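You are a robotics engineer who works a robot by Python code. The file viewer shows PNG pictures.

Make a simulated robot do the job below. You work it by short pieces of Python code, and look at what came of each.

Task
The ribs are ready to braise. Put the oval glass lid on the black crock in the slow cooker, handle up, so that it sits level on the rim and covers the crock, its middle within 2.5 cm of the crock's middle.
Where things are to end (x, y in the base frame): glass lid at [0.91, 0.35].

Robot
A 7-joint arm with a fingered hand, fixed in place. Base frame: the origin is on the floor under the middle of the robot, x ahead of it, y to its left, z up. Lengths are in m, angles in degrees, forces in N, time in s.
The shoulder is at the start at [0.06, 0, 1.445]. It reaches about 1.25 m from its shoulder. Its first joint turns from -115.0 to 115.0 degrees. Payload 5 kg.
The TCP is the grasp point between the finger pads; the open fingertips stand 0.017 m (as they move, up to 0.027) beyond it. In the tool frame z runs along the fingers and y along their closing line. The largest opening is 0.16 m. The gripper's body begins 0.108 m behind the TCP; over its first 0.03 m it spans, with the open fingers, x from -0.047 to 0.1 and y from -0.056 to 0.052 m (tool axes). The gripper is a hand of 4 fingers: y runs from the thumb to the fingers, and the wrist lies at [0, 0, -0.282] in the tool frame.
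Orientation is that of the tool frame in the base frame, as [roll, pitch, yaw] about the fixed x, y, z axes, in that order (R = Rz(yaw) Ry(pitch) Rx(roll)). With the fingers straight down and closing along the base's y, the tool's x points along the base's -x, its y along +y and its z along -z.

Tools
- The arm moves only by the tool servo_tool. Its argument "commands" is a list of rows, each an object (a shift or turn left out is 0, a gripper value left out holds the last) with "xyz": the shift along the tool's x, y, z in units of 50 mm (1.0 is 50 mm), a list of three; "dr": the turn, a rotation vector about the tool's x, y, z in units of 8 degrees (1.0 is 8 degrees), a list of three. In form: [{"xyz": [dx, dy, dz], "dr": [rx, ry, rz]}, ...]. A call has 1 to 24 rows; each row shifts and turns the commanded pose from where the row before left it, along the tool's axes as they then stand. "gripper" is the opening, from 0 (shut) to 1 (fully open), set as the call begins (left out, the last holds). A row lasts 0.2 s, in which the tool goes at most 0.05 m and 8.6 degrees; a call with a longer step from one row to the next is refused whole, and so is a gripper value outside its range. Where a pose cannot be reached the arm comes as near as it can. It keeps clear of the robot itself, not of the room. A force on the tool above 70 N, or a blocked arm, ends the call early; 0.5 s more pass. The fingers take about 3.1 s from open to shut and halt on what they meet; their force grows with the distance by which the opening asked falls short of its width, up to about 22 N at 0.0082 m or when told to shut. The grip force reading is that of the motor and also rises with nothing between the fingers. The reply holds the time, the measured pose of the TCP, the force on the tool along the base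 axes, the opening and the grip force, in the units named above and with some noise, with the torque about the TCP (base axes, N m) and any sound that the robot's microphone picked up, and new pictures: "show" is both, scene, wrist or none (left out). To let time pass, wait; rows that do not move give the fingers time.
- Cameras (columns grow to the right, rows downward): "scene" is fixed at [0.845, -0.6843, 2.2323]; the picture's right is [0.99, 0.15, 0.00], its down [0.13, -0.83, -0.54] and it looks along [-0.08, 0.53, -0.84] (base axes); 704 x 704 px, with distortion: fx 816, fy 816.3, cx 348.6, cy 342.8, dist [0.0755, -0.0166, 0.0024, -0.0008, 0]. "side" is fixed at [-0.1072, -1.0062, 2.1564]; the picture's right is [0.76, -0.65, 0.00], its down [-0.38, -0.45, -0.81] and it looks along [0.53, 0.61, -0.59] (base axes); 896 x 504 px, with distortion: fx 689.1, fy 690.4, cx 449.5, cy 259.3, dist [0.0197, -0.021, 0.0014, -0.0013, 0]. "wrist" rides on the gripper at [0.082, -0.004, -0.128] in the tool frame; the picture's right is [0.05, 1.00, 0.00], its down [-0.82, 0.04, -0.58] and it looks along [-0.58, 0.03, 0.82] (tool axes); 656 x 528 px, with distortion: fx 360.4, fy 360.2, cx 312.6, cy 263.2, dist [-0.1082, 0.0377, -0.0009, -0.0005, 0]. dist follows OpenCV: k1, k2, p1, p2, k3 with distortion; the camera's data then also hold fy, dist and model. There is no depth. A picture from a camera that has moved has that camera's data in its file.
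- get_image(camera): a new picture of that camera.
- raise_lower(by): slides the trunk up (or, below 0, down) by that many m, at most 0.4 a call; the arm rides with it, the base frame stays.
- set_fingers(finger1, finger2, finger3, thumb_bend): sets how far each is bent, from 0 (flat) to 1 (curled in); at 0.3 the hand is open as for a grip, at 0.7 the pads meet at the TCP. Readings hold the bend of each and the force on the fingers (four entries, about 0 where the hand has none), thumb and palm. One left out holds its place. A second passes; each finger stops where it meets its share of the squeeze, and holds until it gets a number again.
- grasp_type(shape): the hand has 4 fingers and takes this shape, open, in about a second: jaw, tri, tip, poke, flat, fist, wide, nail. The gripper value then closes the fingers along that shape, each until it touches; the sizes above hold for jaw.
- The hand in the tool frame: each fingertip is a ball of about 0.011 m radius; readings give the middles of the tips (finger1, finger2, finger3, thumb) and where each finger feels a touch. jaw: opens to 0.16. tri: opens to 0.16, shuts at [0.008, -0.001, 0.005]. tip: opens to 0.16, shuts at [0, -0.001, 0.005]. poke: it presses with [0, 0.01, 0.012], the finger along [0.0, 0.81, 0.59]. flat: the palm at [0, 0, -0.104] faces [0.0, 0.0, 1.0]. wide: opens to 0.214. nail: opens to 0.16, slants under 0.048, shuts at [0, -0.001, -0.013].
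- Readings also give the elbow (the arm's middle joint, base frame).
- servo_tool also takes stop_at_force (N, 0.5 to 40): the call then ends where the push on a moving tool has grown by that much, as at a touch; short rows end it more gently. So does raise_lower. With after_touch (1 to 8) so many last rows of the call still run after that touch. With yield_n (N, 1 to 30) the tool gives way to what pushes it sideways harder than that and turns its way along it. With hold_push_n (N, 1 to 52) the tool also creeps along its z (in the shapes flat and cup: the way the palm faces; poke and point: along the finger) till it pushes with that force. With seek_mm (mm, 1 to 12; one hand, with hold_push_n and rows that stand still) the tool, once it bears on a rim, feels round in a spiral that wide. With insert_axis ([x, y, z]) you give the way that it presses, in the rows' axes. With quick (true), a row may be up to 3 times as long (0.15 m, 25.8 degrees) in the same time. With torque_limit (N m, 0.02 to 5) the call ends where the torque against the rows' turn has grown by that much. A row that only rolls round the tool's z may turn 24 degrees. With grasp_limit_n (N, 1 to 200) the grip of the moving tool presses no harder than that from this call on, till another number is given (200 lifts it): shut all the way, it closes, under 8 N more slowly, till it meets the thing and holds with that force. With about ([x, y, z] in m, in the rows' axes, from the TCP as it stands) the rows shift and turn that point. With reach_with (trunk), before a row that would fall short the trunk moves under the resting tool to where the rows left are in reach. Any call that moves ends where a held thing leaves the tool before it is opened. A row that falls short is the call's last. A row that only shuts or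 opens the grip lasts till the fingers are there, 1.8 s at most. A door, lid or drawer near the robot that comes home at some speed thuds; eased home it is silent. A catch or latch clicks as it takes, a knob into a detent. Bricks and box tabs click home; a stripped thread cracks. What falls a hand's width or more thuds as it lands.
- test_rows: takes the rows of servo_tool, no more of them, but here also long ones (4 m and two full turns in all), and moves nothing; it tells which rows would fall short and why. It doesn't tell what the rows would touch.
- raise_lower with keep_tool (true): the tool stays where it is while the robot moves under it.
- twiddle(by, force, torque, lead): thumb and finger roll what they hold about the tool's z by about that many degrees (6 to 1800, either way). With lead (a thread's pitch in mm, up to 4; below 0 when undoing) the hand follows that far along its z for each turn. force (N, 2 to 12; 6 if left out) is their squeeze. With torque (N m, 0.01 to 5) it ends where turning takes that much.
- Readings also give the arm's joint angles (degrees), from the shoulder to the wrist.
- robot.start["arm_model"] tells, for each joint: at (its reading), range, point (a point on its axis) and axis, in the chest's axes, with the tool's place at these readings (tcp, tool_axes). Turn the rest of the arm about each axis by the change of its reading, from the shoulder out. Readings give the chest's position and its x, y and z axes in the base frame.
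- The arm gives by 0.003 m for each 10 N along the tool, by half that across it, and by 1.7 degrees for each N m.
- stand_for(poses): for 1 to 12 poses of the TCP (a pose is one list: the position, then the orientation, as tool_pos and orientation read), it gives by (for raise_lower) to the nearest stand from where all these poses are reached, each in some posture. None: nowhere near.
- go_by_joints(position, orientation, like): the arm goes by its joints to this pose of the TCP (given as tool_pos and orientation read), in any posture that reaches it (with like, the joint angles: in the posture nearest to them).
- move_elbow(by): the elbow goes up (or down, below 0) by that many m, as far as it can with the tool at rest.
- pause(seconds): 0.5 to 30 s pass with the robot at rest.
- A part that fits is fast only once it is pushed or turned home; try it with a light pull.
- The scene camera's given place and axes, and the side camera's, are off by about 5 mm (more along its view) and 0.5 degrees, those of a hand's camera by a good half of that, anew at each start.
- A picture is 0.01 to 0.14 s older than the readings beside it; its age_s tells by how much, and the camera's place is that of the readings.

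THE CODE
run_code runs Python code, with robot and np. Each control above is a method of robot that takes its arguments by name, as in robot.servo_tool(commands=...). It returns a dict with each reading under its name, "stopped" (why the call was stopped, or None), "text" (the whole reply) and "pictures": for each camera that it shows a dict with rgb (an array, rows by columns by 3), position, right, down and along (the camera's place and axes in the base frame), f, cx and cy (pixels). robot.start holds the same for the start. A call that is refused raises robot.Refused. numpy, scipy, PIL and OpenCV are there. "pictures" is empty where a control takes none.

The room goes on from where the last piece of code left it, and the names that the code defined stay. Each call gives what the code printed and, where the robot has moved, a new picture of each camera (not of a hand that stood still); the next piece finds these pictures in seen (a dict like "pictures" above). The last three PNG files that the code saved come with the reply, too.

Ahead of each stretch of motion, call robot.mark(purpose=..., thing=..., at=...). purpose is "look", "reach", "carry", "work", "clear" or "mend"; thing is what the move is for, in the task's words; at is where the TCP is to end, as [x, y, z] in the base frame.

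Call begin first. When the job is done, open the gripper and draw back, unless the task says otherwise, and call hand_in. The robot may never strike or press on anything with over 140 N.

Request:
begin()

```text
The code runs in /workdir/runs/start0.
clock: 0.0
tool_pos: [0.5554, 0.3169, 1.3432]
orientation: [180.0, 0.0, -180.0]
force: [0.2, 0.2, -0.6]
wrist_torque: [-0.01, -0.03, -0.02]
gripper_width: 0.1602
grasp_force: 0.0
shape: jaw
bend: [0.3, 0.3, 0.3, 0.3]
finger forces: [0.0, 0.1, 0.0, 0.1, 0.0, 0.1]
fingertips: [[0.0305, 0.0902, 0.0071], [0.0003, 0.0908, 0.0062], [-0.0306, 0.0899, 0.0075], [0.0, -0.0911, 0.004]]
joint angles: [-31.5, 20.3, 1.2, 111.1, -0.6, 48.6, -57.0]
elbow: [0.2429, 0.1108, 1.8985]
trunk travel left (down, up): [-0.8, 0.19]
chest position: [0.0007, -0.0002, 1.4454]
chest axes: [[1.0, -0.0002, -0.0001], [0.0002, 1.0, -0.0002], [0.0001, 0.0002, 1.0]]
at 0 s; pictures: scene, wrist, side
```

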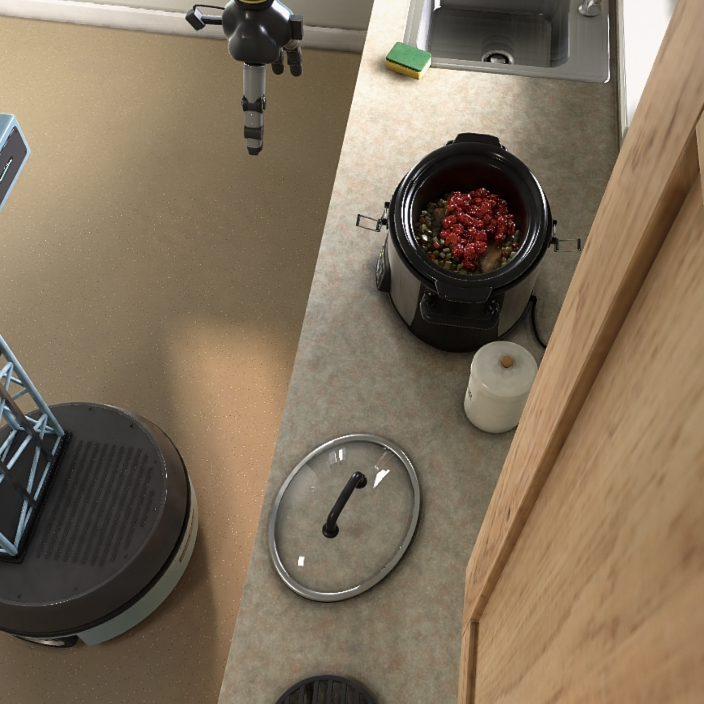

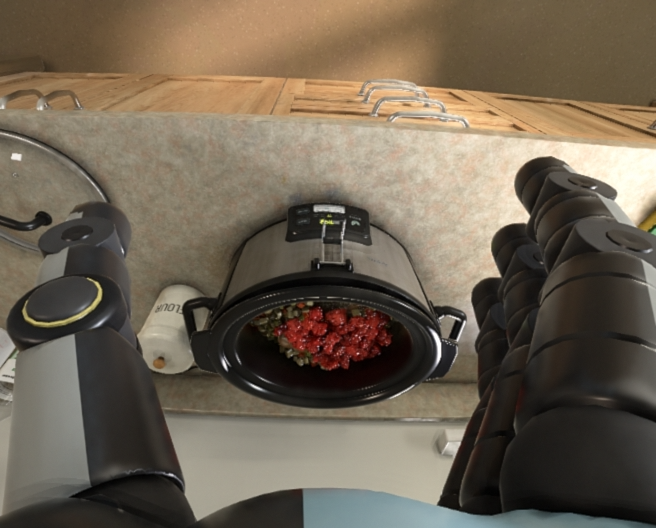

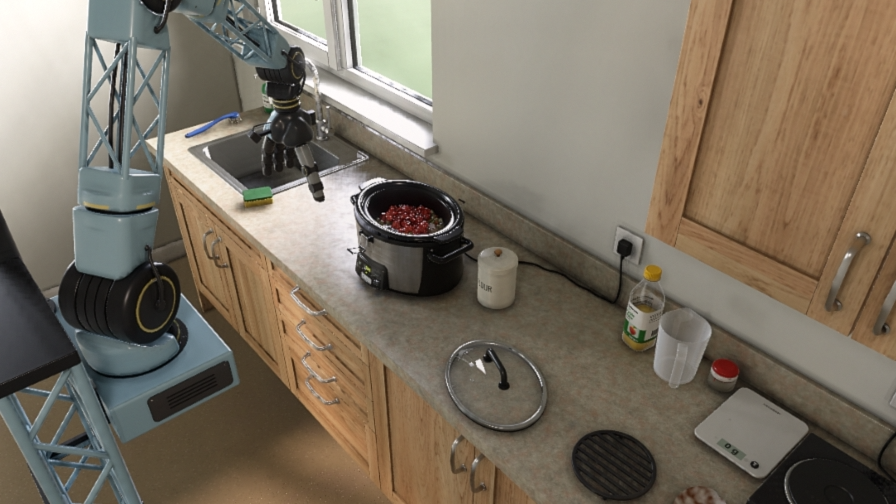

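```python
import numpy as np, cv2
from PIL import Image
S=robot.start
print(S.keys())
for k,p in S['pictures'].items():
    print(k,{a:b for a,b in p.items() if a!='rgb'})
print(S['arm_model'])
def crop(p,box,sc,name):
    im=Image.fromarray(p['rgb']).crop(box); im=im.resize((im.width*sc,im.height*sc),Image.BICUBIC); im.save(name)
P0=S['pictures']
crop(P0['scene'],(250,415,450,615),5,'a.png')
crop(P0['side'],(430,325,560,445),8,'b.png')
crop(P0['scene'],(345,115,595,365),4,'c.png')
```

```text
dict_keys(['stopped', 'text', 'clock', 'tool_pos', 'orientation', 'force', 'wrist_torque', 'gripper_width', 'grasp_force', 'shape', 'bend', 'finger forces', 'fingertips', 'joint angles', 'elbow', 'trunk travel left (down, up)', 'chest position', 'chest axes', 'pictures', 'arm_model'])
scene {'position': array([ 0.845 , -0.6843,  2.2323]), 'right': array([0.9881, 0.1535, 0.    ]), 'down': array([ 0.1292, -0.8318, -0.5398]), 'along': array([-0.0829,  0.5334, -0.8418]), 'f': 816.0, 'cx': 348.6, 'cy': 342.8, 'fy': 816.3, 'dist': array([ 0.0755, -0.0166,  0.0024, -0.0008,  0.    ]), 'model': 'radial', 'age_s': 0.055}
wrist {'position': array([0.4725, 0.3134, 1.4724]), 'right': array([-0.0495,  0.9988, -0.0025]), 'down': array([0.8144, 0.0419, 0.5787]), 'along': array([ 0.5781,  0.0266, -0.8155]), 'f': 360.4, 'cx': 312.6, 'cy': 263.2, 'fy': 360.2, 'dist': array([-0.1082,  0.0377, -0.0009, -0.0005,  0.    ]), 'model': 'radial', 'age_s': 0.028}
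side {'position': array([-0.1072, -1.0062,  2.1564]), 'right': array([ 0.7582, -0.6521,  0.    ]), 'down': array([-0.3843, -0.4469, -0.8078]), 'along': array([ 0.5268,  0.6125, -0.5894]), 'f': 689.1, 'cx': 449.5, 'cy': 259.3, 'fy': 690.4, 'dist': array([ 0.0197, -0.021 ,  0.0014, -0.0013,  0.    ]), 'model': 'radial', 'age_s': 0.054}
{'at': [-31.5, 20.27, 1.21, 111.11, -0.58, 48.62, -56.97], 'range': [[-112.0, 112.0], [-18.0, 155.0], [-147.0, 147.0], [2.0, 147.0], [-164.0, 164.0], [-115.0, 115.0], [-172.0, 172.0]], 'point': [[0.0599, -0.0003, -0.0999], [0.0599, -0.0003, 0.0001], [0.1042, 0.0268, 0.1406], [0.2414, 0.1119, 0.4534], [0.3584, 0.1874, 0.3884], [0.5556, 0.3155, 0.1813], [0.5556, 0.3155, 0.1113]], 'axis': [[0.0001, 0.0002, -1.0], [-0.5225, 0.8526, 0.0001], [0.2954, 0.1809, 0.9381], [-0.5393, 0.8421, 0.0074], [0.6293, 0.4088, -0.661], [-0.5449, 0.8385, -0.0001], [0.0002, 0.0, -1.0]], 'slides': [False, False, False, False, False, False, False], 'tcp': [0.5557, 0.3155, -0.1005], 'tool_axes': [[-1.0, 0.0002, -0.0002], [0.0002, 1.0, 0.0], [0.0002, 0.0, -1.0]]}
at 0 s; pictures: a.png, b.png, c.png
```

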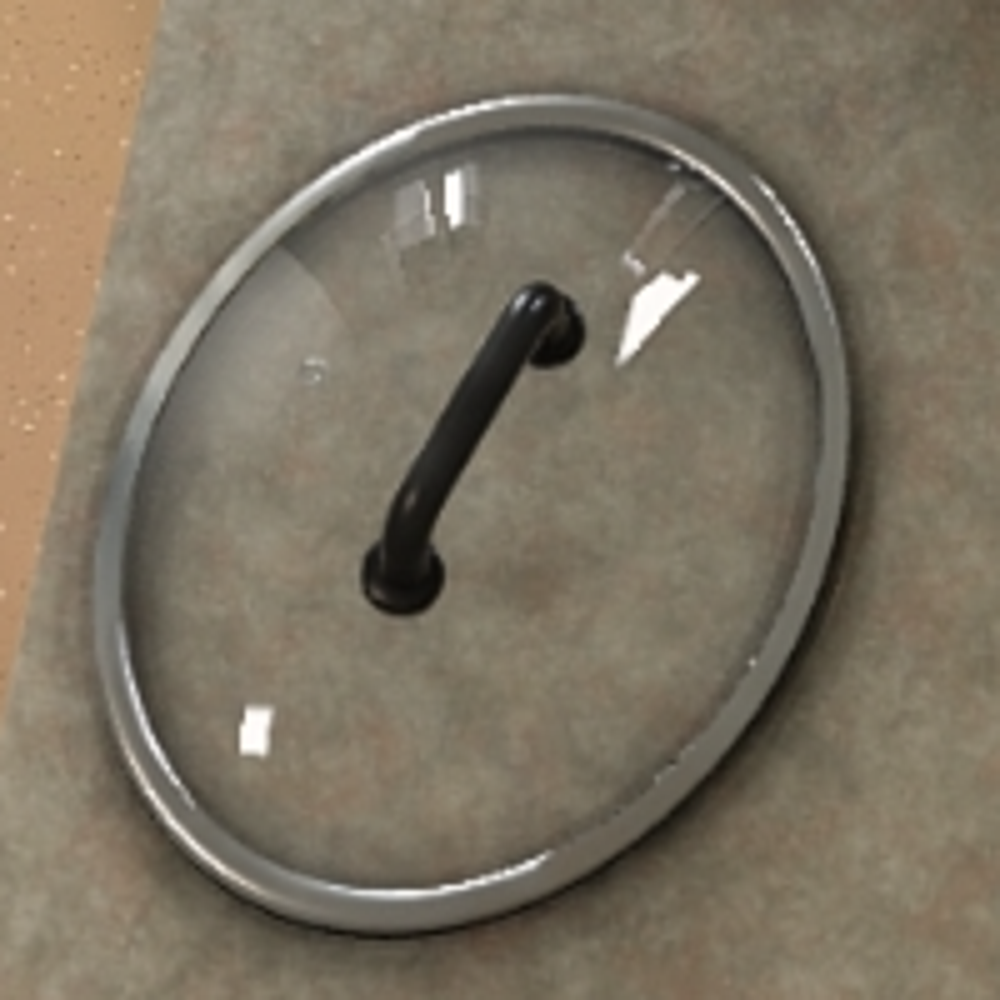

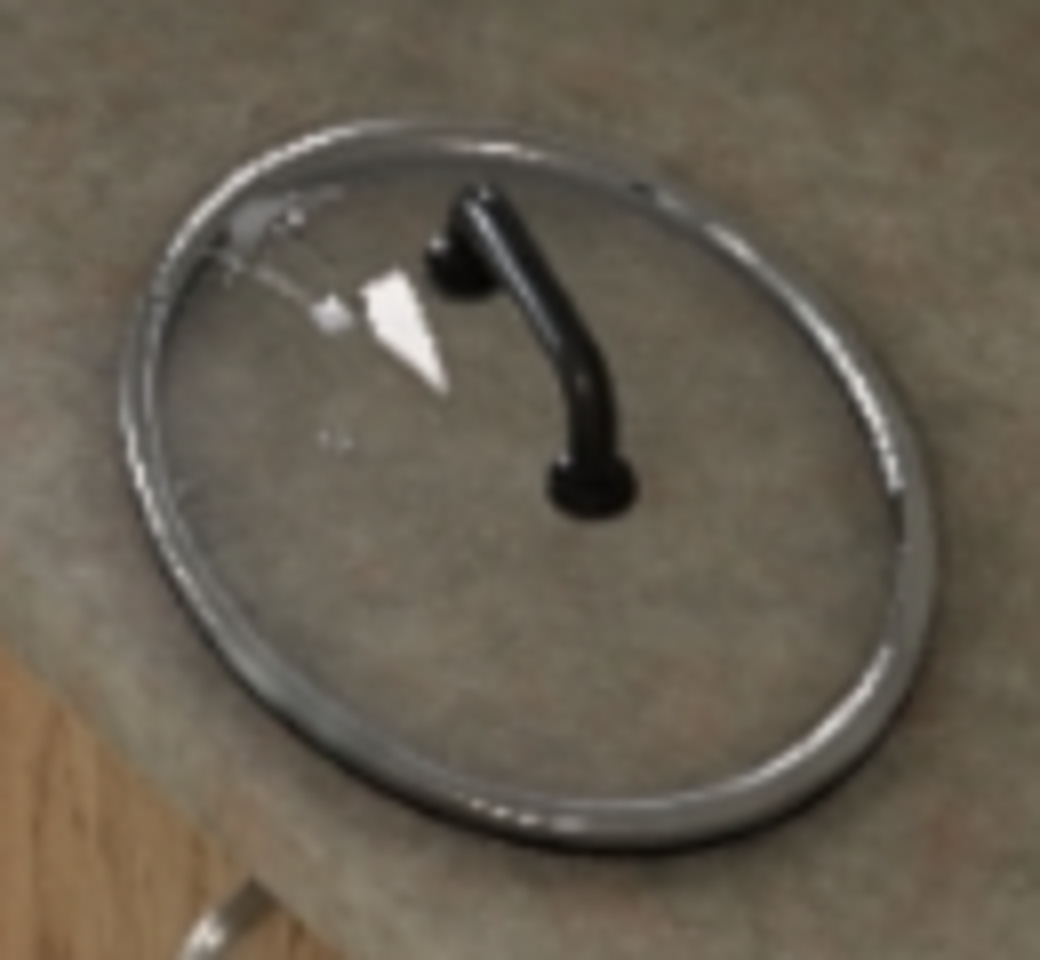

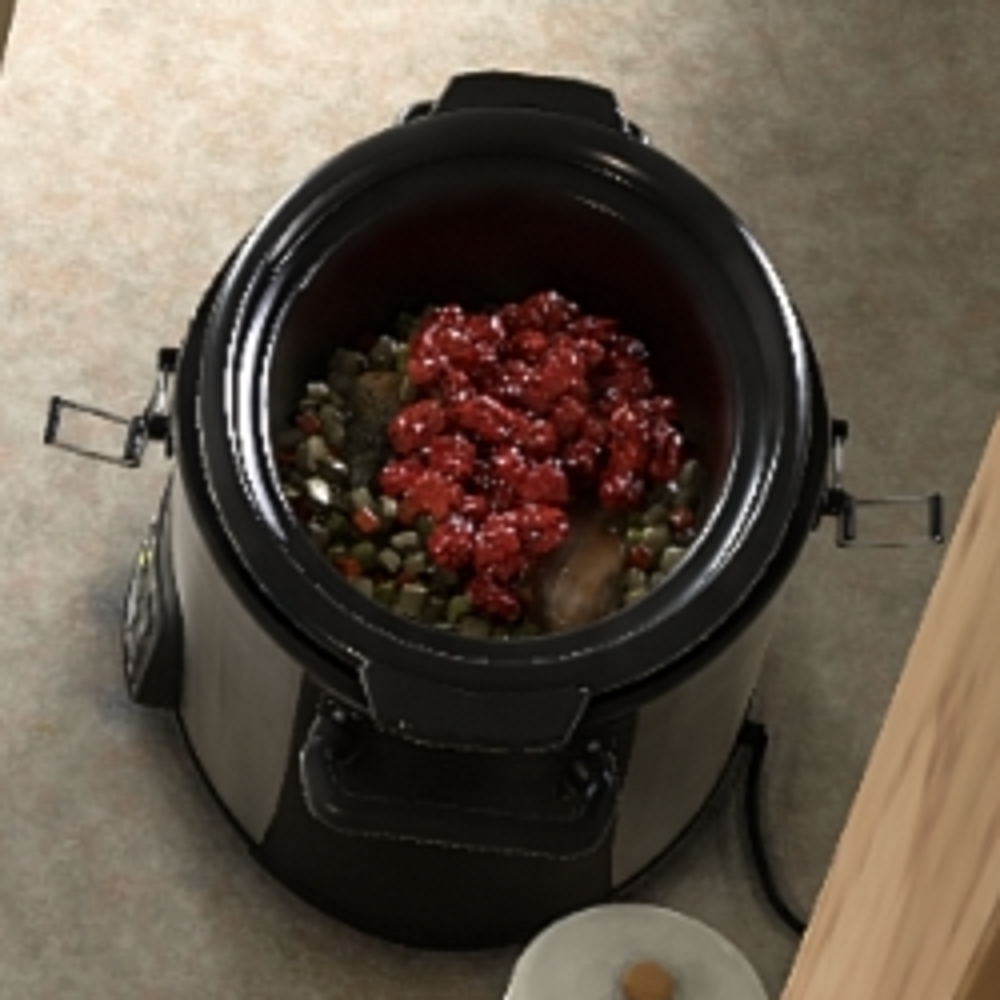

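```python
def gam(p,box,sc,name,g=0.6):
    a=(255*(p['rgb']/255.)**g).astype(np.uint8)
    im=Image.fromarray(a).crop(box); im=im.resize((im.width*sc,im.height*sc),Image.BICUBIC); im.save(name)
gam(P0['side'],(340,165,490,305),7,'a.png')
gam(P0['wrist'],(170,190,490,430),4,'b.png')
gam(P0['scene'],(345,115,595,365),4,'c.png')
def K(p): return np.array([[p['f'],0,p['cx']],[0,p['fy'],p['cy']],[0,0,1.]])
def Rc(p): return np.array([p['right'],p['down'],p['along']])
def ray(p,uv):
    n=cv2.undistortPoints(np.array([[uv]],float),K(p),np.array(p['dist'],float))[0,0]
    d=Rc(p).T@np.array([n[0],n[1],1]); return np.array(p['position']),d/np.linalg.norm(d)
def proj(p,X):
    X=np.atleast_2d(X).astype(float); c=(X-p['position'])@Rc(p).T
    return cv2.projectPoints(c,np.zeros(3),np.zeros(3),K(p),np.array(p['dist'],float))[0][:,0]
def tri(*obs):
    A=np.zeros((3,3));b=np.zeros(3);rs=[]
    for p,uv in obs:
        o,d=ray(p,uv);M=np.eye(3)-np.outer(d,d);A+=M;b+=M@o;rs.append((o,M))
    X=np.linalg.solve(A,b);return X,[round(float(np.linalg.norm(M@(X-o))),4) for o,M in rs]
def onz(p,uv,z):
    o,d=ray(p,uv);return o+d*(z-o[2])/d[2]
sc=lambda x,y:(250+x/5-.5,415+y/5-.5)
sd=lambda x,y:(430+x/8-.5,325+y/8-.5)
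print('foot near',tri((P0['scene'],sc(403,576)),(P0['side'],sd(592,486))))
print('foot far',tri((P0['scene'],sc(546,330)),(P0['side'],sd(468,264))))
print('top near',tri((P0['scene'],sc(412,505)),(P0['side'],sd(585,370))))
print('top far',tri((P0['scene'],sc(535,305)),(P0['side'],sd(482,207))))
```

```text
foot near (array([ 0.7417802 , -0.22403437,  0.94581693]), [0.0061, 0.0061])
foot far (array([ 0.77551291, -0.13395813,  0.94878176]), [0.0059, 0.0059])
top near (array([ 0.74409485, -0.21543866,  0.98622638]), [0.0056, 0.0056])
top far (array([ 0.77270046, -0.14028564,  0.9801281 ]), [0.0048, 0.0048])
at 0 s; pictures: a.png, b.png, c.png
```

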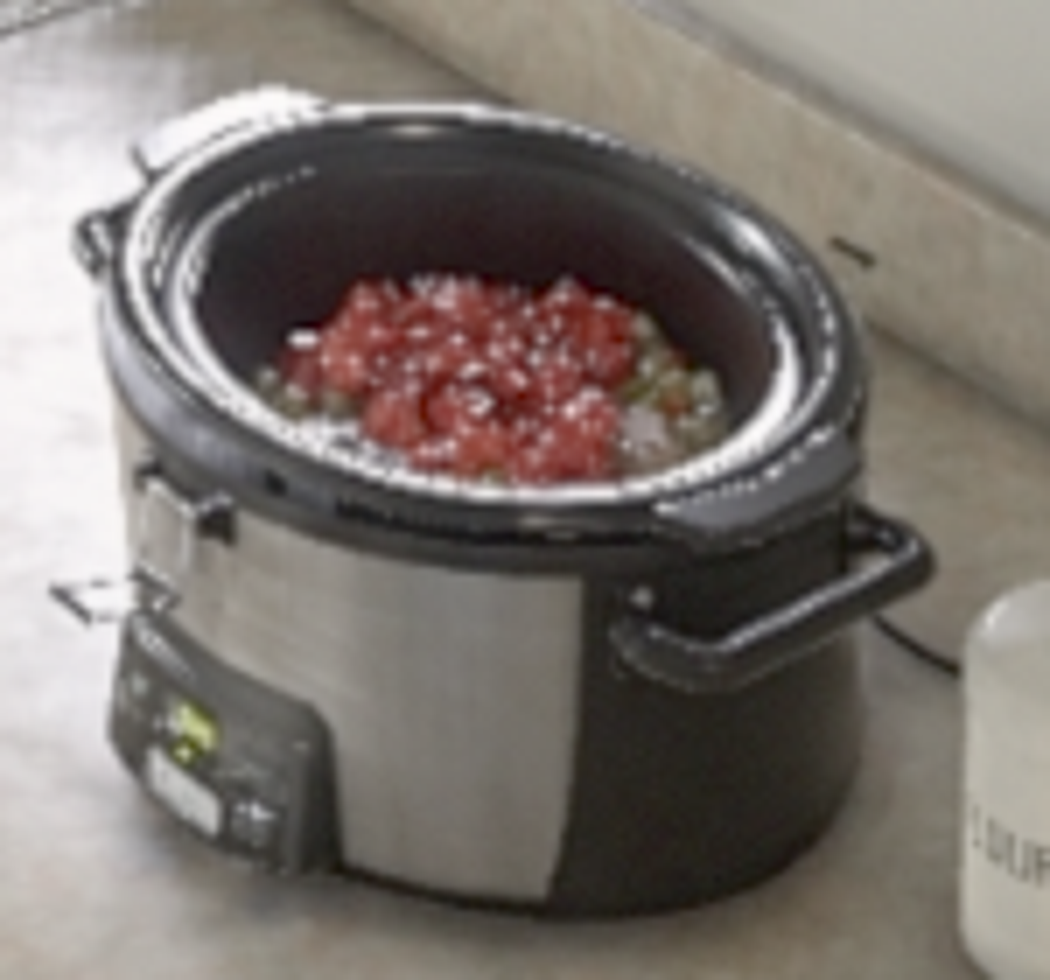

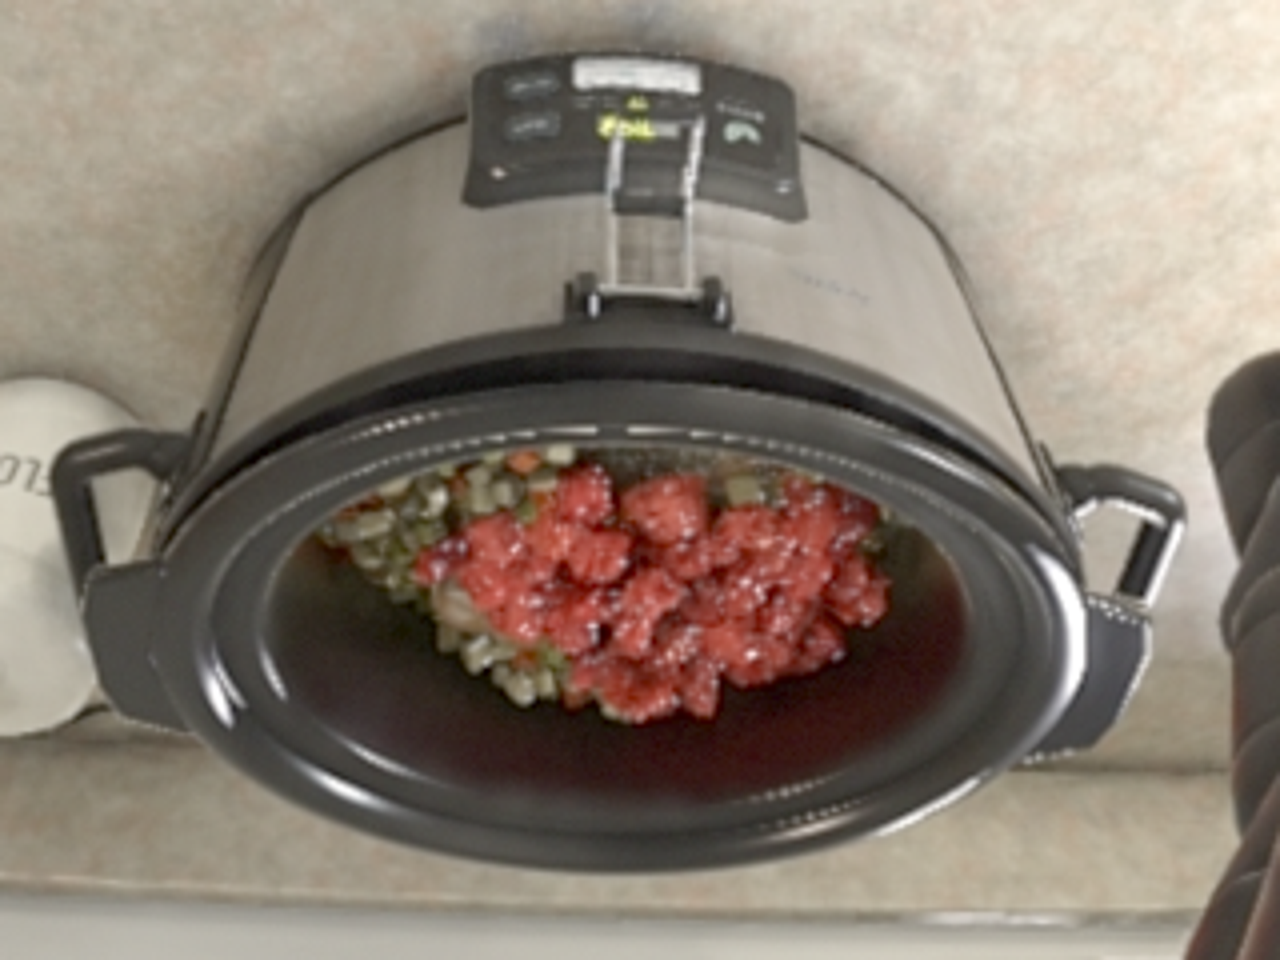

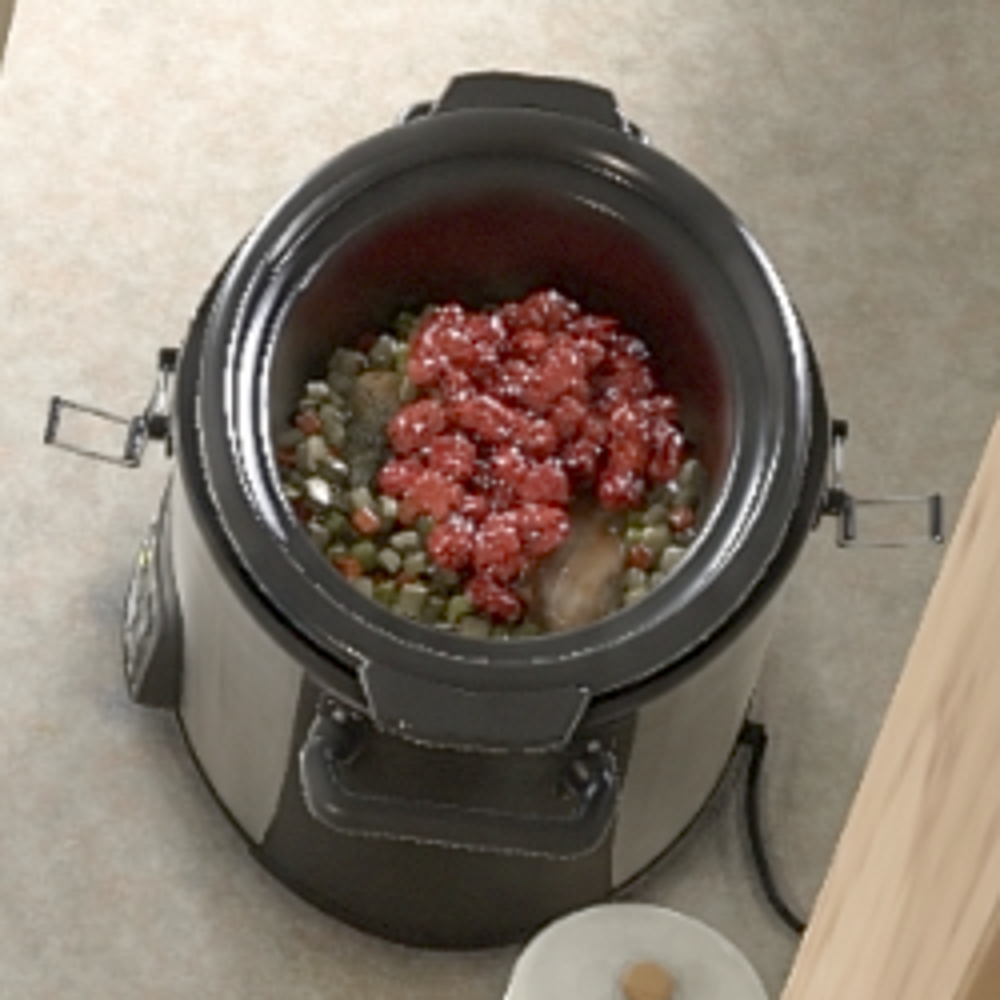

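```python
from scipy.spatial.transform import Rotation as Rot
def pose(r): return np.array(r['tool_pos']),Rot.from_euler('xyz',r['orientation'],degrees=True).as_matrix()
p0,R0=pose(S)
tips=np.array(S['fingertips'])@R0.T+p0
def mark(p,box,sc,name,pts,g=0.7):
    a=(255*(p['rgb']/255.)**g).astype(np.uint8)
    im=Image.fromarray(a).crop(box); im=np.array(im.resize((im.width*sc,im.height*sc),Image.BICUBIC))
    if len(pts):
      for u,v in proj(p,np.array(pts)):
        if abs(u)<5000 and abs(v)<5000: cv2.circle(im,(int((u+.5-box[0])*sc),int((v+.5-box[1])*sc)),2,(0,255,0),-1)
    Image.fromarray(im).save(name)
mark(P0['scene'],(175,0,335,170),6,'a.png',tips)
mark(P0['side'],(230,90,350,210),8,'b.png',tips)
gam(P0['wrist'],(0,100,230,400),4,'c.png',0.8)
print(tips)
```

```text
[[0.5249 0.4071 1.3361]
 [0.5551 0.4077 1.337 ]
 [0.586  0.4068 1.3357]
 [0.5554 0.2258 1.3392]]
at 0 s; pictures: a.png, b.png, c.png
```

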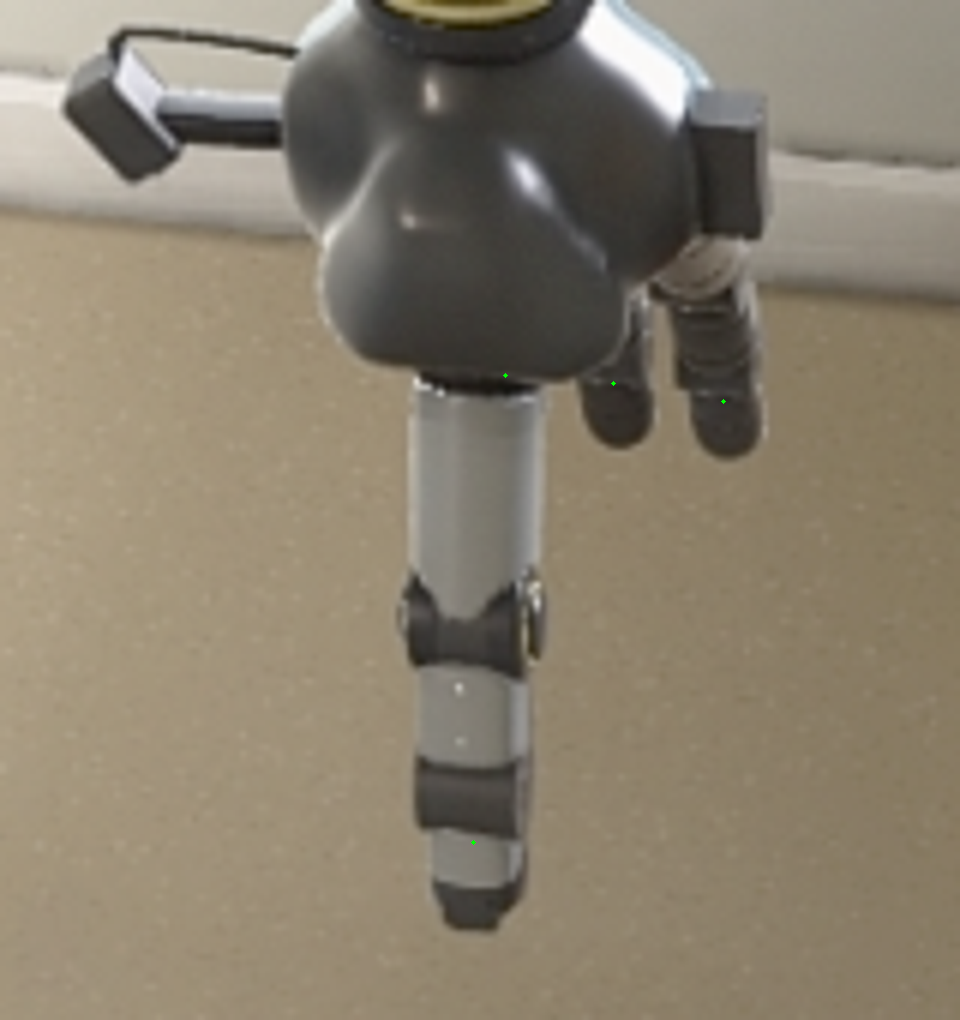

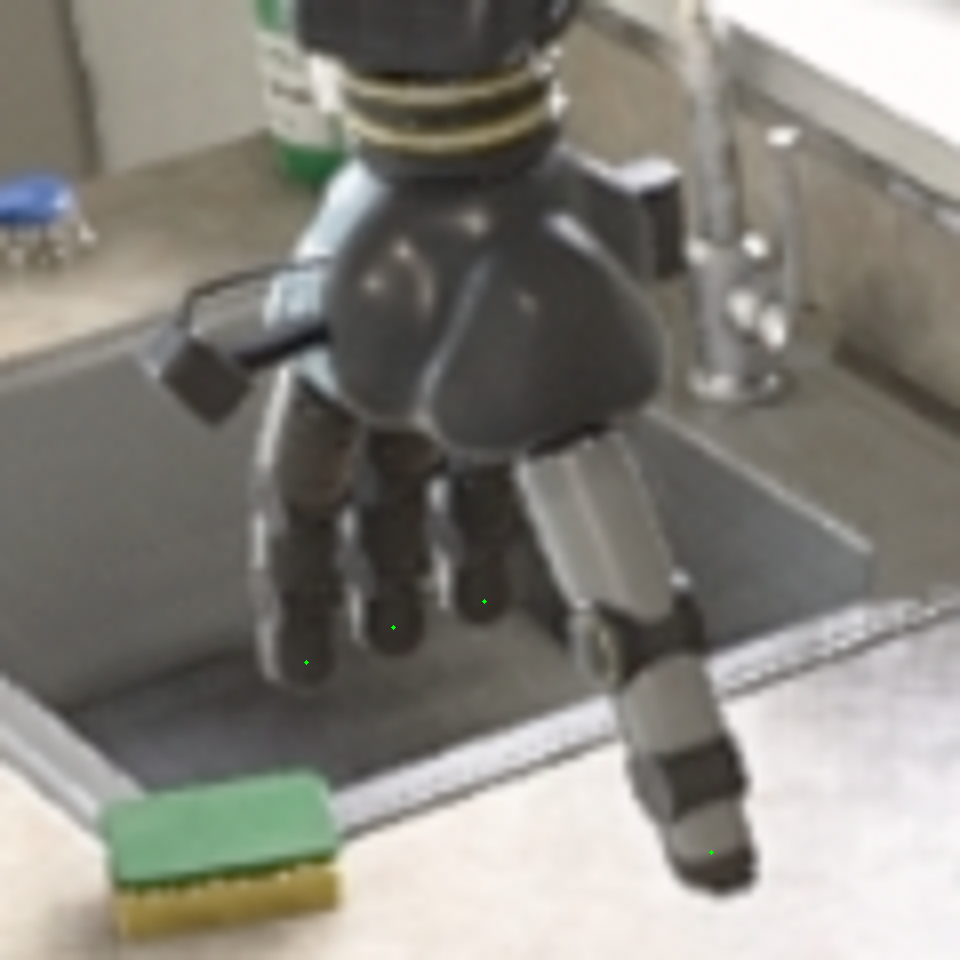

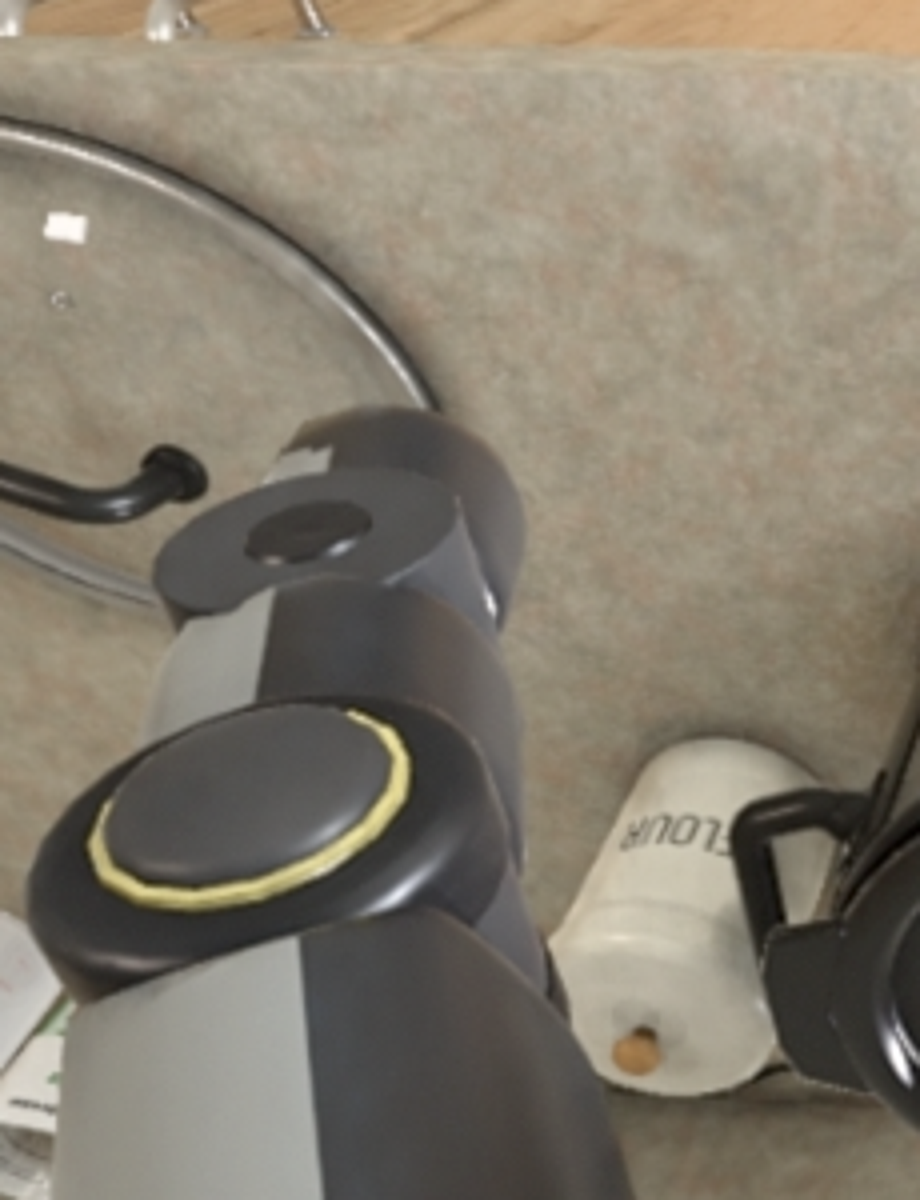

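```python
from scipy.optimize import least_squares
def cv(box,s): return lambda x,y:(box[0]+x/s-.5,box[1]+y/s-.5)
scC=cv((345,115),4); sdC=cv((340,165),7); wrC=cv((170,190),4); scH=cv((175,0),6); sdH=cv((230,90),8); wrL=cv((0,100),4)
known=[('scene',tips[1],scH(618,411)),('scene',tips[2],scH(728,423)),('side',tips[0],sdH(299,652)),('side',tips[1],sdH(388,620)),('side',tips[2],sdH(481,590))]
pts={'ffar':{'scene':sc(546,330),'side':sd(468,264),'wrist':wrL(175,474)},
'fnear':{'scene':sc(403,576),'side':sd(592,486)},
'vent':{'scene':sc(315,372),'side':sd(336,437),'wrist':wrL(62,299)},
'knob':{'scene':scC(647,982),'wrist':wrL(636,1052),'side':(498,253.5)},
'l1':{'scene':scC(55,398),'side':sdC(55,592),'wrist':wrC(700,120)},
'l2':{'scene':scC(48,442),'side':sdC(92,617),'wrist':wrC(618,128)},
'l3':{'scene':scC(935,497),'side':sdC(835,245)},
'l4':{'scene':scC(938,540),'side':sdC(870,263)},
'e1':{'scene':scC(383,728),'side':sdC(722,538),'wrist':wrC(88,575)},
'e2':{'scene':scC(565,745),'side':sdC(858,462),'wrist':wrC(112,705)},
'e3':{'scene':scC(455,76),'side':sdC(140,152),'wrist':wrC(1148,622)},
'e4':{'scene':scC(612,92),'side':sdC(285,90),'wrist':wrC(1095,742)},
}
names=list(pts)
def adj(p,v):
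    q=dict(p); Q=Rot.from_rotvec(v[3:]).as_matrix()
    q['position']=p['position']+v[:3]
    for k in('right','down','along'): q[k]=Q@p[k]
    return q
cams=['scene','side','wrist']
X0=np.array([tri(*[(P0[c],uv) for c,uv in pts[n].items()])[0] for n in names])
def res(x):
    C={c:adj(P0[c],x[6*i:6*i+6]) for i,c in enumerate(cams)}
    X=x[18:].reshape(-1,3); r=[]
    for i,c in enumerate(cams):
        s=.6 if c=='wrist' else 1
        r+=list(x[6*i:6*i+3]/(.005*s))+list(x[6*i+3:6*i+6]/(np.radians(.4)*s))
    for c,Xk,uv in known: r+=list((proj(C[c],Xk)[0]-uv)/.8)
    for n,Xk in zip(names,X):
        for c,uv in pts[n].items(): r+=list((proj(C[c],Xk)[0]-uv)/(1.5 if n[0]=='e' else .7))
    return np.array(r)
sol=least_squares(res,np.r_[np.zeros(18),X0.ravel()],loss='soft_l1')
x=sol.x; C0={c:adj(P0[c],x[6*i:6*i+6]) for i,c in enumerate(cams)}
np.set_printoptions(precision=4,suppress=True,linewidth=150)
print(x[:18].reshape(3,6)); print(np.round(sol.fun,1))
for n,X in zip(names,x[18:].reshape(-1,3)): print(n,X)
dv={c:x[6*i:6*i+6] for i,c in enumerate(cams)}
print('top near',tri((C0['scene'],sc(412,505)),(C0['side'],sd(585,370))))
print('top far',tri((C0['scene'],sc(535,305)),(C0['side'],sd(482,207))))
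def ell(e,n=400):
    t=np.linspace(0,2*np.pi,n,endpoint=False);a=np.radians(e[5])
    u=np.array([np.cos(a),np.sin(a),0]);v=np.array([-np.sin(a),np.cos(a),0])
    return np.array(e[:3])+np.outer(e[3]*np.cos(t),u)+np.outer(e[4]*np.sin(t),v)
def fitell(obs,e0):
    def f(e):
        r=[];a=np.radians(e[5]);u=np.array([np.cos(a),np.sin(a),0]);v=np.array([-np.sin(a),np.cos(a),0])
        for p,uvs in obs:
            for uv in uvs:
                d=onz(p,uv,e[2])-e[:3]; r.append((np.hypot(d@u/e[3],d@v/e[4])-1)*np.hypot(d[0],d[1]))
        return np.array(r)*1000
    s=least_squares(f,e0,loss='soft_l1');return s.x,np.round(s.fun,1)
lidobs=[(C0['scene'],[sc(*q) for q in [(550,93),(700,130),(800,225),(850,400),(835,560),(770,705),(650,835),(520,912),(385,933),(250,900),(150,810),(98,660),(97,530),(140,385),(230,250),(380,137)]]),
(C0['side'],[sd(*q) for q in [(400,120),(560,143),(720,222),(850,335),(925,480),(932,610),(870,745),(760,820),(620,843),(450,815),(290,720),(175,580),(120,410),(150,270),(250,160)]]),
(C0['wrist'],[wrL(*q) for q in [(10,117),(150,155),(280,228),(380,320),(435,400)]])]
eL,r=fitell(lidobs,[.76,-.18,.92,.15,.11,70]);print('lid',eL,r)
crobs=[(C0['scene'],[scC(*q) for q in [(510,108),(400,127),(300,190),(235,275),(200,390),(208,490),(260,590),(340,652),(470,692),(650,675),(750,600),(805,490),(812,400),(780,285),(710,190),(640,143)]]),
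(C0['wrist'],[wrC(*q) for q in [(640,378),(450,397),(300,455),(190,545),(155,640),(200,735),(330,815),(480,860),(640,872),(800,855),(950,802),(1050,725),(1088,630),(1050,535),(930,445),(780,393)]]),
(C0['side'],[sdC(*q) for q in [(420,103),(550,120),(700,180),(810,262),(860,350),(200,150),(130,215),(115,280)]])]
eC,r=fitell(crobs,[.91,.35,1.1,.17,.13,90]);print('crock',eC,r)
```

```text
[[-0.0031  0.002  -0.0016  0.0025  0.0069 -0.0065]
 [-0.0005 -0.0032 -0.0004 -0.0009 -0.0008  0.0004]
 [-0.0008 -0.0012 -0.0011 -0.0043  0.0009  0.0029]]
[-0.6  0.4 -0.3  0.4  1.  -0.9 -0.1 -0.6 -0.1 -0.1 -0.1  0.1 -0.3 -0.4 -0.4 -1.   0.2  0.7 -0.2 -0.6 -0.1  0.4  0.4  0.3  0.1 -0.1 -0.2  0.5  0.2
 -0.2 -0.1  0.5 -0.2  0.1 -0.  -0.1  0.1  0.1 -0.2 -0.3  0.2  0.3  0.   0.2 -0.2  0.8  0.2 -0.1 -0.3 -2.9 -0.1  1.  -0.8 -0.5  0.1  0.2  0.9 -0.3
  0.3 -0.8 -0.2 -1.2  0.   0.2 -0.2 -0.2 -0.1 -0.4  0.6  0.5 -0.1 -0.2  0.1  0.6  0.   0.2 -0.9 -0.   1.1  0.7  0.5  0.7  0.3  0.  -0.7 -0.6 -0.3
 -0.2  0.3 -0.  -1.   0.1 -0.2  0.1]
ffar [ 0.7699 -0.1363  0.9542]
fnear [ 0.7357 -0.2267  0.9532]
vent [ 0.6947 -0.1596  0.948 ]
knob [0.9892 0.0631 1.0671]
l1 [0.6974 0.3636 1.0492]
l2 [0.6992 0.3361 1.0515]
l3 [1.1128 0.3653 1.0446]
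l4 [1.114  0.3407 1.0443]
e1 [0.8681 0.1516 1.1054]
e2 [0.9428 0.1514 1.1073]
e3 [0.8693 0.5485 1.1055]
e4 [0.9456 0.5498 1.1037]
top near (array([ 0.7382, -0.2181,  0.9934]), [0.0001, 0.0001])
top far (array([ 0.7669, -0.1433,  0.9872]), [0.0008, 0.0008])
lid [ 0.7525 -0.1796  0.9169  0.1538  0.1192 70.6708] [-0.4 -0.1  0.4 -0.6  1.   1.3  0.2  0.8 -0.2  0.3  0.6 -0.5  0.5  1.2  0.9 -0.4  1.8 -0.9 -2.7 -0.2 -0.  -0.8 -0.4 -0.2 -0.7  0.6 -0.9 -2.6 -1.9
 -1.3  2.4 -0.5  1.5  1.3 -0.  -0.4]
crock [ 0.9066  0.3515  1.1036  0.1796  0.1398 89.9226] [ 1.5 -0.5 -3.3 -3.5 -1.1  1.5  2.7 -0.8 -4.6  1.2  1.7 -0.  -1.5 -2.7 -1.3 -0.8  3.2  1.2 -2.8 -3.6  0.3  2.9  0.2  1.2  0.7  1.2  0.6  0.9  1.1
  0.4  1.2  3.3  2.3 -0.3 -6.1 -5.9 -2.3 -0.6 -2.7 -3.7]
at 0 s; pictures: none, as the robot has not moved
```

```python
print('cabinet corner',tri((C0['scene'],(467,566)),(C0['side'],(647,229))))
from scipy.spatial.transform import Slerp
def Rdown(a):
    a=np.radians(a);x=np.array([np.cos(a),np.sin(a),0]);z=np.array([0,0,-1.]);return np.c_[x,np.cross(z,x),z]
def rows(p,R,path):
    out=[]
    for q,Q in path:
        out.append({'xyz':[float(v) for v in R.T@(q-p)/.05],'dr':[float(v) for v in np.degrees(Rot.from_matrix(R.T@Q).as_rotvec())/8]});p,R=q,Q
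    return out
def bez(ctrl,t):
    c=[np.array(v,float) for v in ctrl]
    while len(c)>1: c=[a*(1-t)+b*t for a,b in zip(c,c[1:])]
    return c[0]
def curve(ctrl,Ra,Rb,n,ease=.5,r0=0,r1=1):
    T=np.linspace(0,1,500);P=np.array([bez(ctrl,t) for t in T]);s=np.r_[0,np.cumsum(np.linalg.norm(np.diff(P,axis=0),axis=1))];s/=s[-1]
    sl=Slerp([0,1],Rot.from_matrix([Ra,Rb]));out=[]
    for i in range(1,n+1):
        u=i/n;u=(1-ease)*u+ease*(3*u*u-2*u**3)
        out.append((bez(ctrl,np.interp(u,s,T)),sl(np.clip((u-r0)/(r1-r0),0,1)).as_matrix()))
    return out
def mx(rs): return max(np.linalg.norm(r['xyz']) for r in rs),max(np.linalg.norm(r['dr']) for r in rs)
Rg=Rdown(70); pre=np.array([.7527,-.1805,1.06])
path=curve([p0,[.66,.02,1.30],[.7527,-.1805,1.2],pre],R0,Rg,19,ease=.5)
rs=rows(p0,R0,path);print(mx(rs))
print(robot.test_rows(commands=rs)['text'])
full=[(pre,Rg),(np.array([.7527,-.1805,.987]),Rg),(np.array([.7527,-.17,1.22]),Rg),(np.array([.907,.351,1.23]),Rdown(90)),(np.array([.907,.351,1.16]),Rdown(90)),(np.array([.907,.351,1.3]),Rdown(90))]
print(robot.test_rows(commands=rows(p0,R0,full))['text'])
```

```text
cabinet corner (array([ 0.9169, -0.4084,  1.4108]), [0.0016, 0.0016])
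(np.float64(0.8496019846731533), np.float64(0.9041040968071167))
every row is in reach
fingertips at the last pose, as now bent (base frame): [[0.848, -0.184, 1.054], [0.838, -0.213, 1.054], [0.828, -0.241, 1.054], [0.667, -0.15, 1.057]]
every row is in reach
fingertips at the last pose, as now bent (base frame): [[0.997, 0.38, 1.294], [0.997, 0.35, 1.294], [0.997, 0.32, 1.294], [0.815, 0.35, 1.297]]
at 0 s; pictures: scene, wrist, side
```

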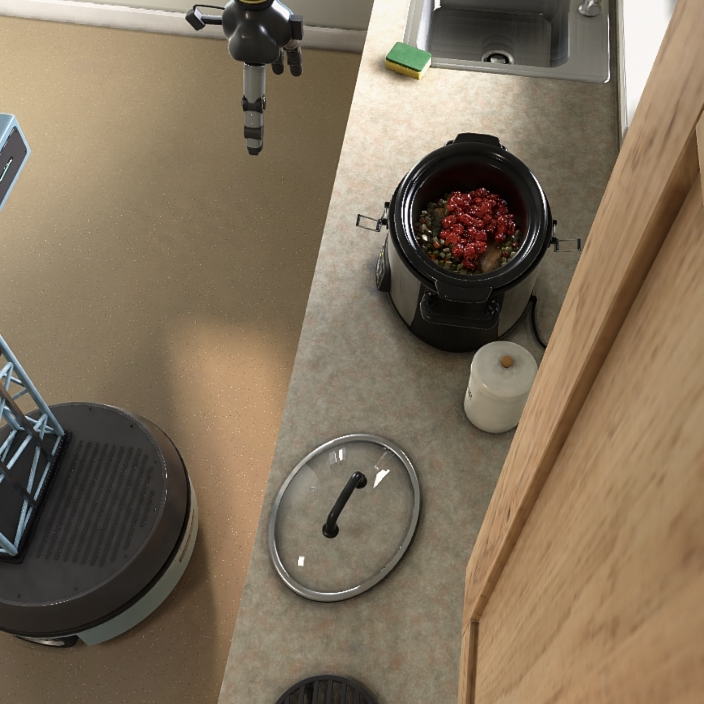

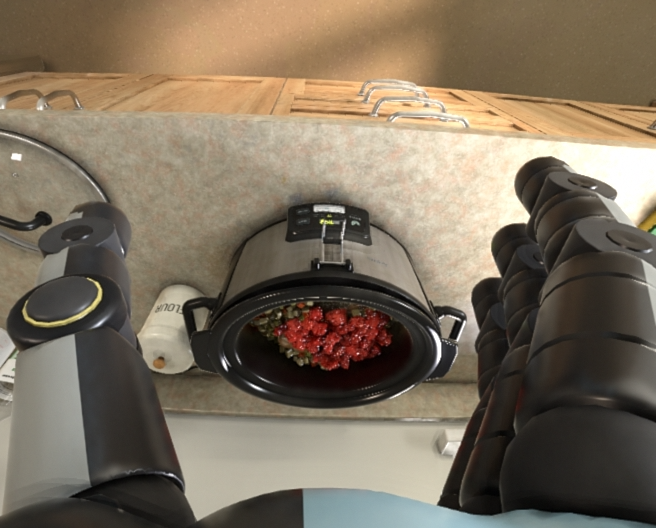

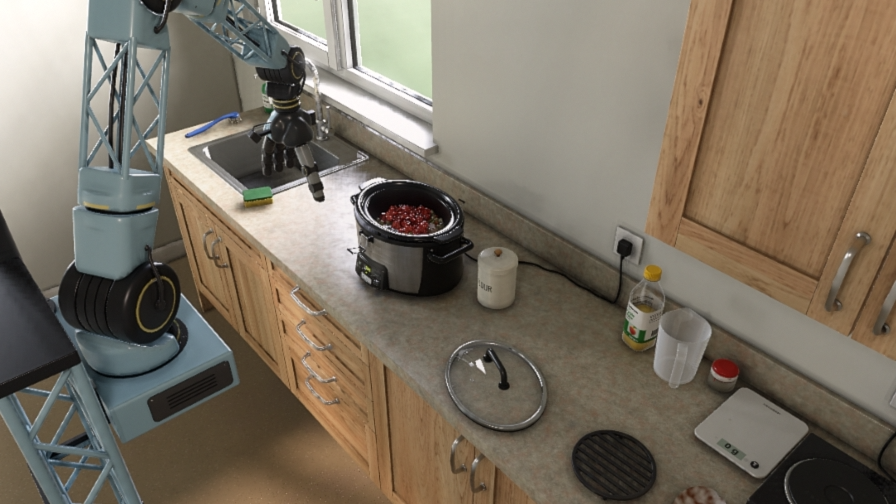

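```python
robot.mark(purpose='reach',thing='glass lid',at=[.7527,-.1805,.987])
r=robot.servo_tool(commands=rs,gripper=0.42)
print(r['text']); cp,cR=pre.copy(),Rg.copy()
```

```text
clock: 4.3
tool_pos: [0.7541, -0.1837, 1.06]
orientation: [-179.8, 0.2, 70.0]
force: [-0.3, -0.1, 0.0]
wrist_torque: [0.0, -0.01, -0.01]
gripper_width: 0.0669
grasp_force: 0.0
shape: jaw
bend: [0.53, 0.53, 0.53, 0.53]
finger forces: [0.1, 0.1, 0.1, 0.0, 0.0, 0.0]
fingertips: [[0.0299, 0.0441, 0.0058], [0.0006, 0.0435, 0.0053], [-0.0298, 0.0441, 0.0076], [-0.0002, -0.0458, 0.0035]]
joint angles: [0.1, 56.3, -21.2, 92.7, 29.9, 36.9, -17.0]
elbow: [0.4983, -0.0171, 1.6908]
joints allow a turn about the tool's z of: [210.0, -220.0]
trunk travel left (down, up): [-0.8, 0.19]
chest position: [0.0004, 0.0006, 1.4459]
chest axes: [[1.0, -0.0001, 0.0001], [0.0001, 1.0, 0.0], [-0.0001, 0.0, 1.0]]
at 4 s; pictures: scene, wrist, side
```

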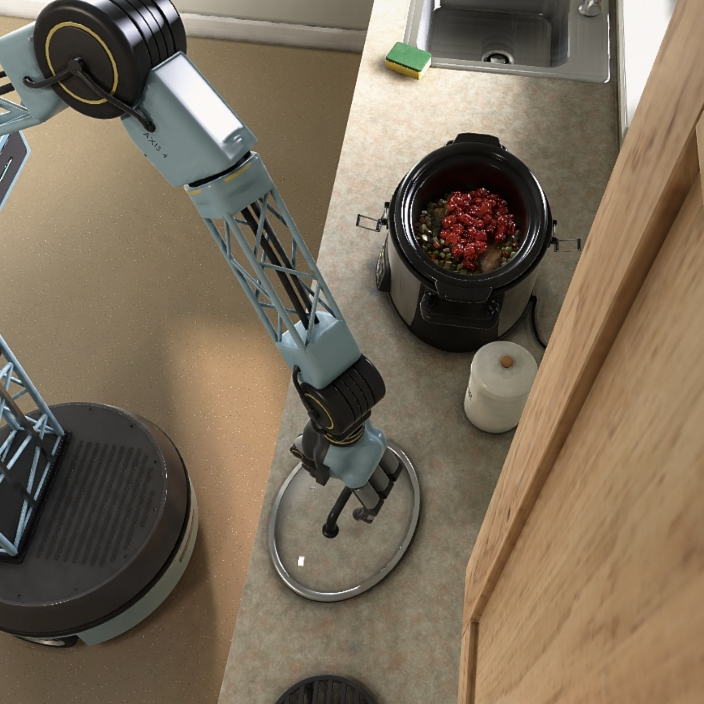

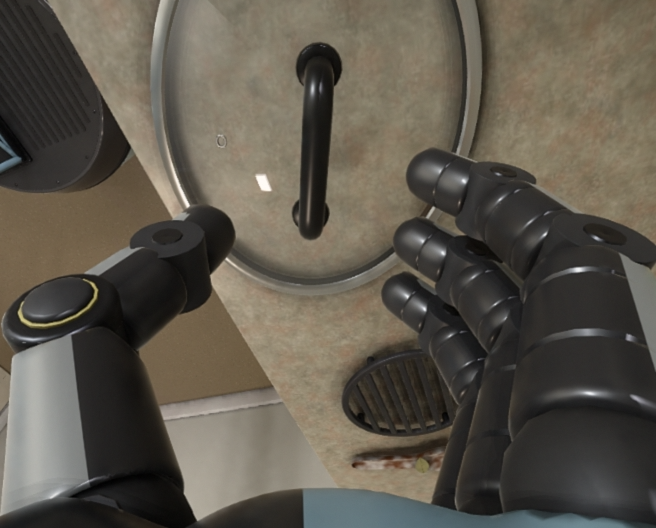

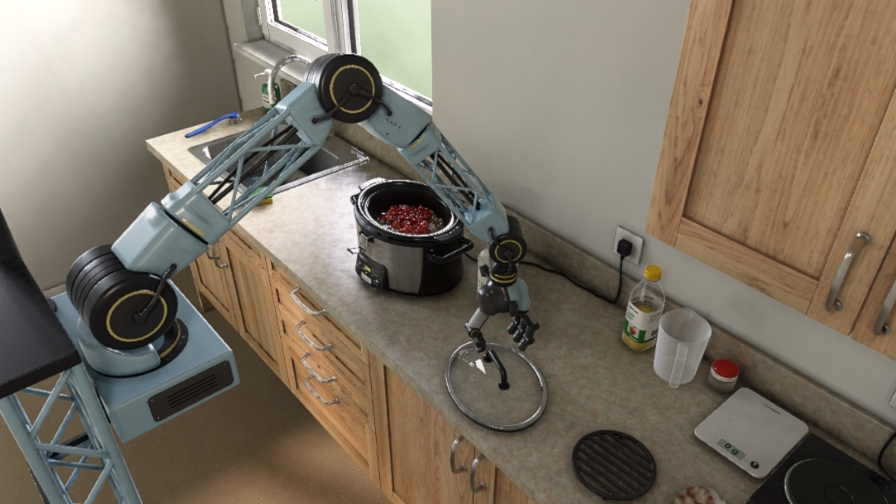

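```python
P1=dict(seen); W=P1['wrist']; p1,R1=pose(r)
print({a:b for a,b in W.items() if a!='rgb'})
mark(W,(200,20,440,300),4,'a.png',[[0.7699,-0.1363,0.9542],[0.7357,-0.2267,0.9532],[0.6947,-0.1596,0.948],[0.7382,-0.2181,0.9934],[0.7669,-0.1433,0.9872]],0.6)
mark(W,(0,0,656,528),2,'b.png',np.r_[ell(eL,80),np.array(r['fingertips'])@R1.T+p1],0.8)
mark(P1['side'],(440,290,560,410),8,'c.png',np.array(r['fingertips'])@R1.T+p1)
```

```text
{'position': array([ 0.7764, -0.1054,  1.1878]), 'right': array([ 0.9564, -0.2923, -0.002 ]), 'down': array([-0.2373, -0.7806,  0.5782]), 'along': array([-0.1706, -0.5526, -0.8158]), 'f': 360.4, 'cx': 312.6, 'cy': 263.2, 'fy': 360.2, 'dist': array([-0.1082,  0.0377, -0.0009, -0.0005,  0.    ]), 'model': 'radial', 'age_s': 0.024}
at 4 s; pictures: a.png, b.png, c.png
```

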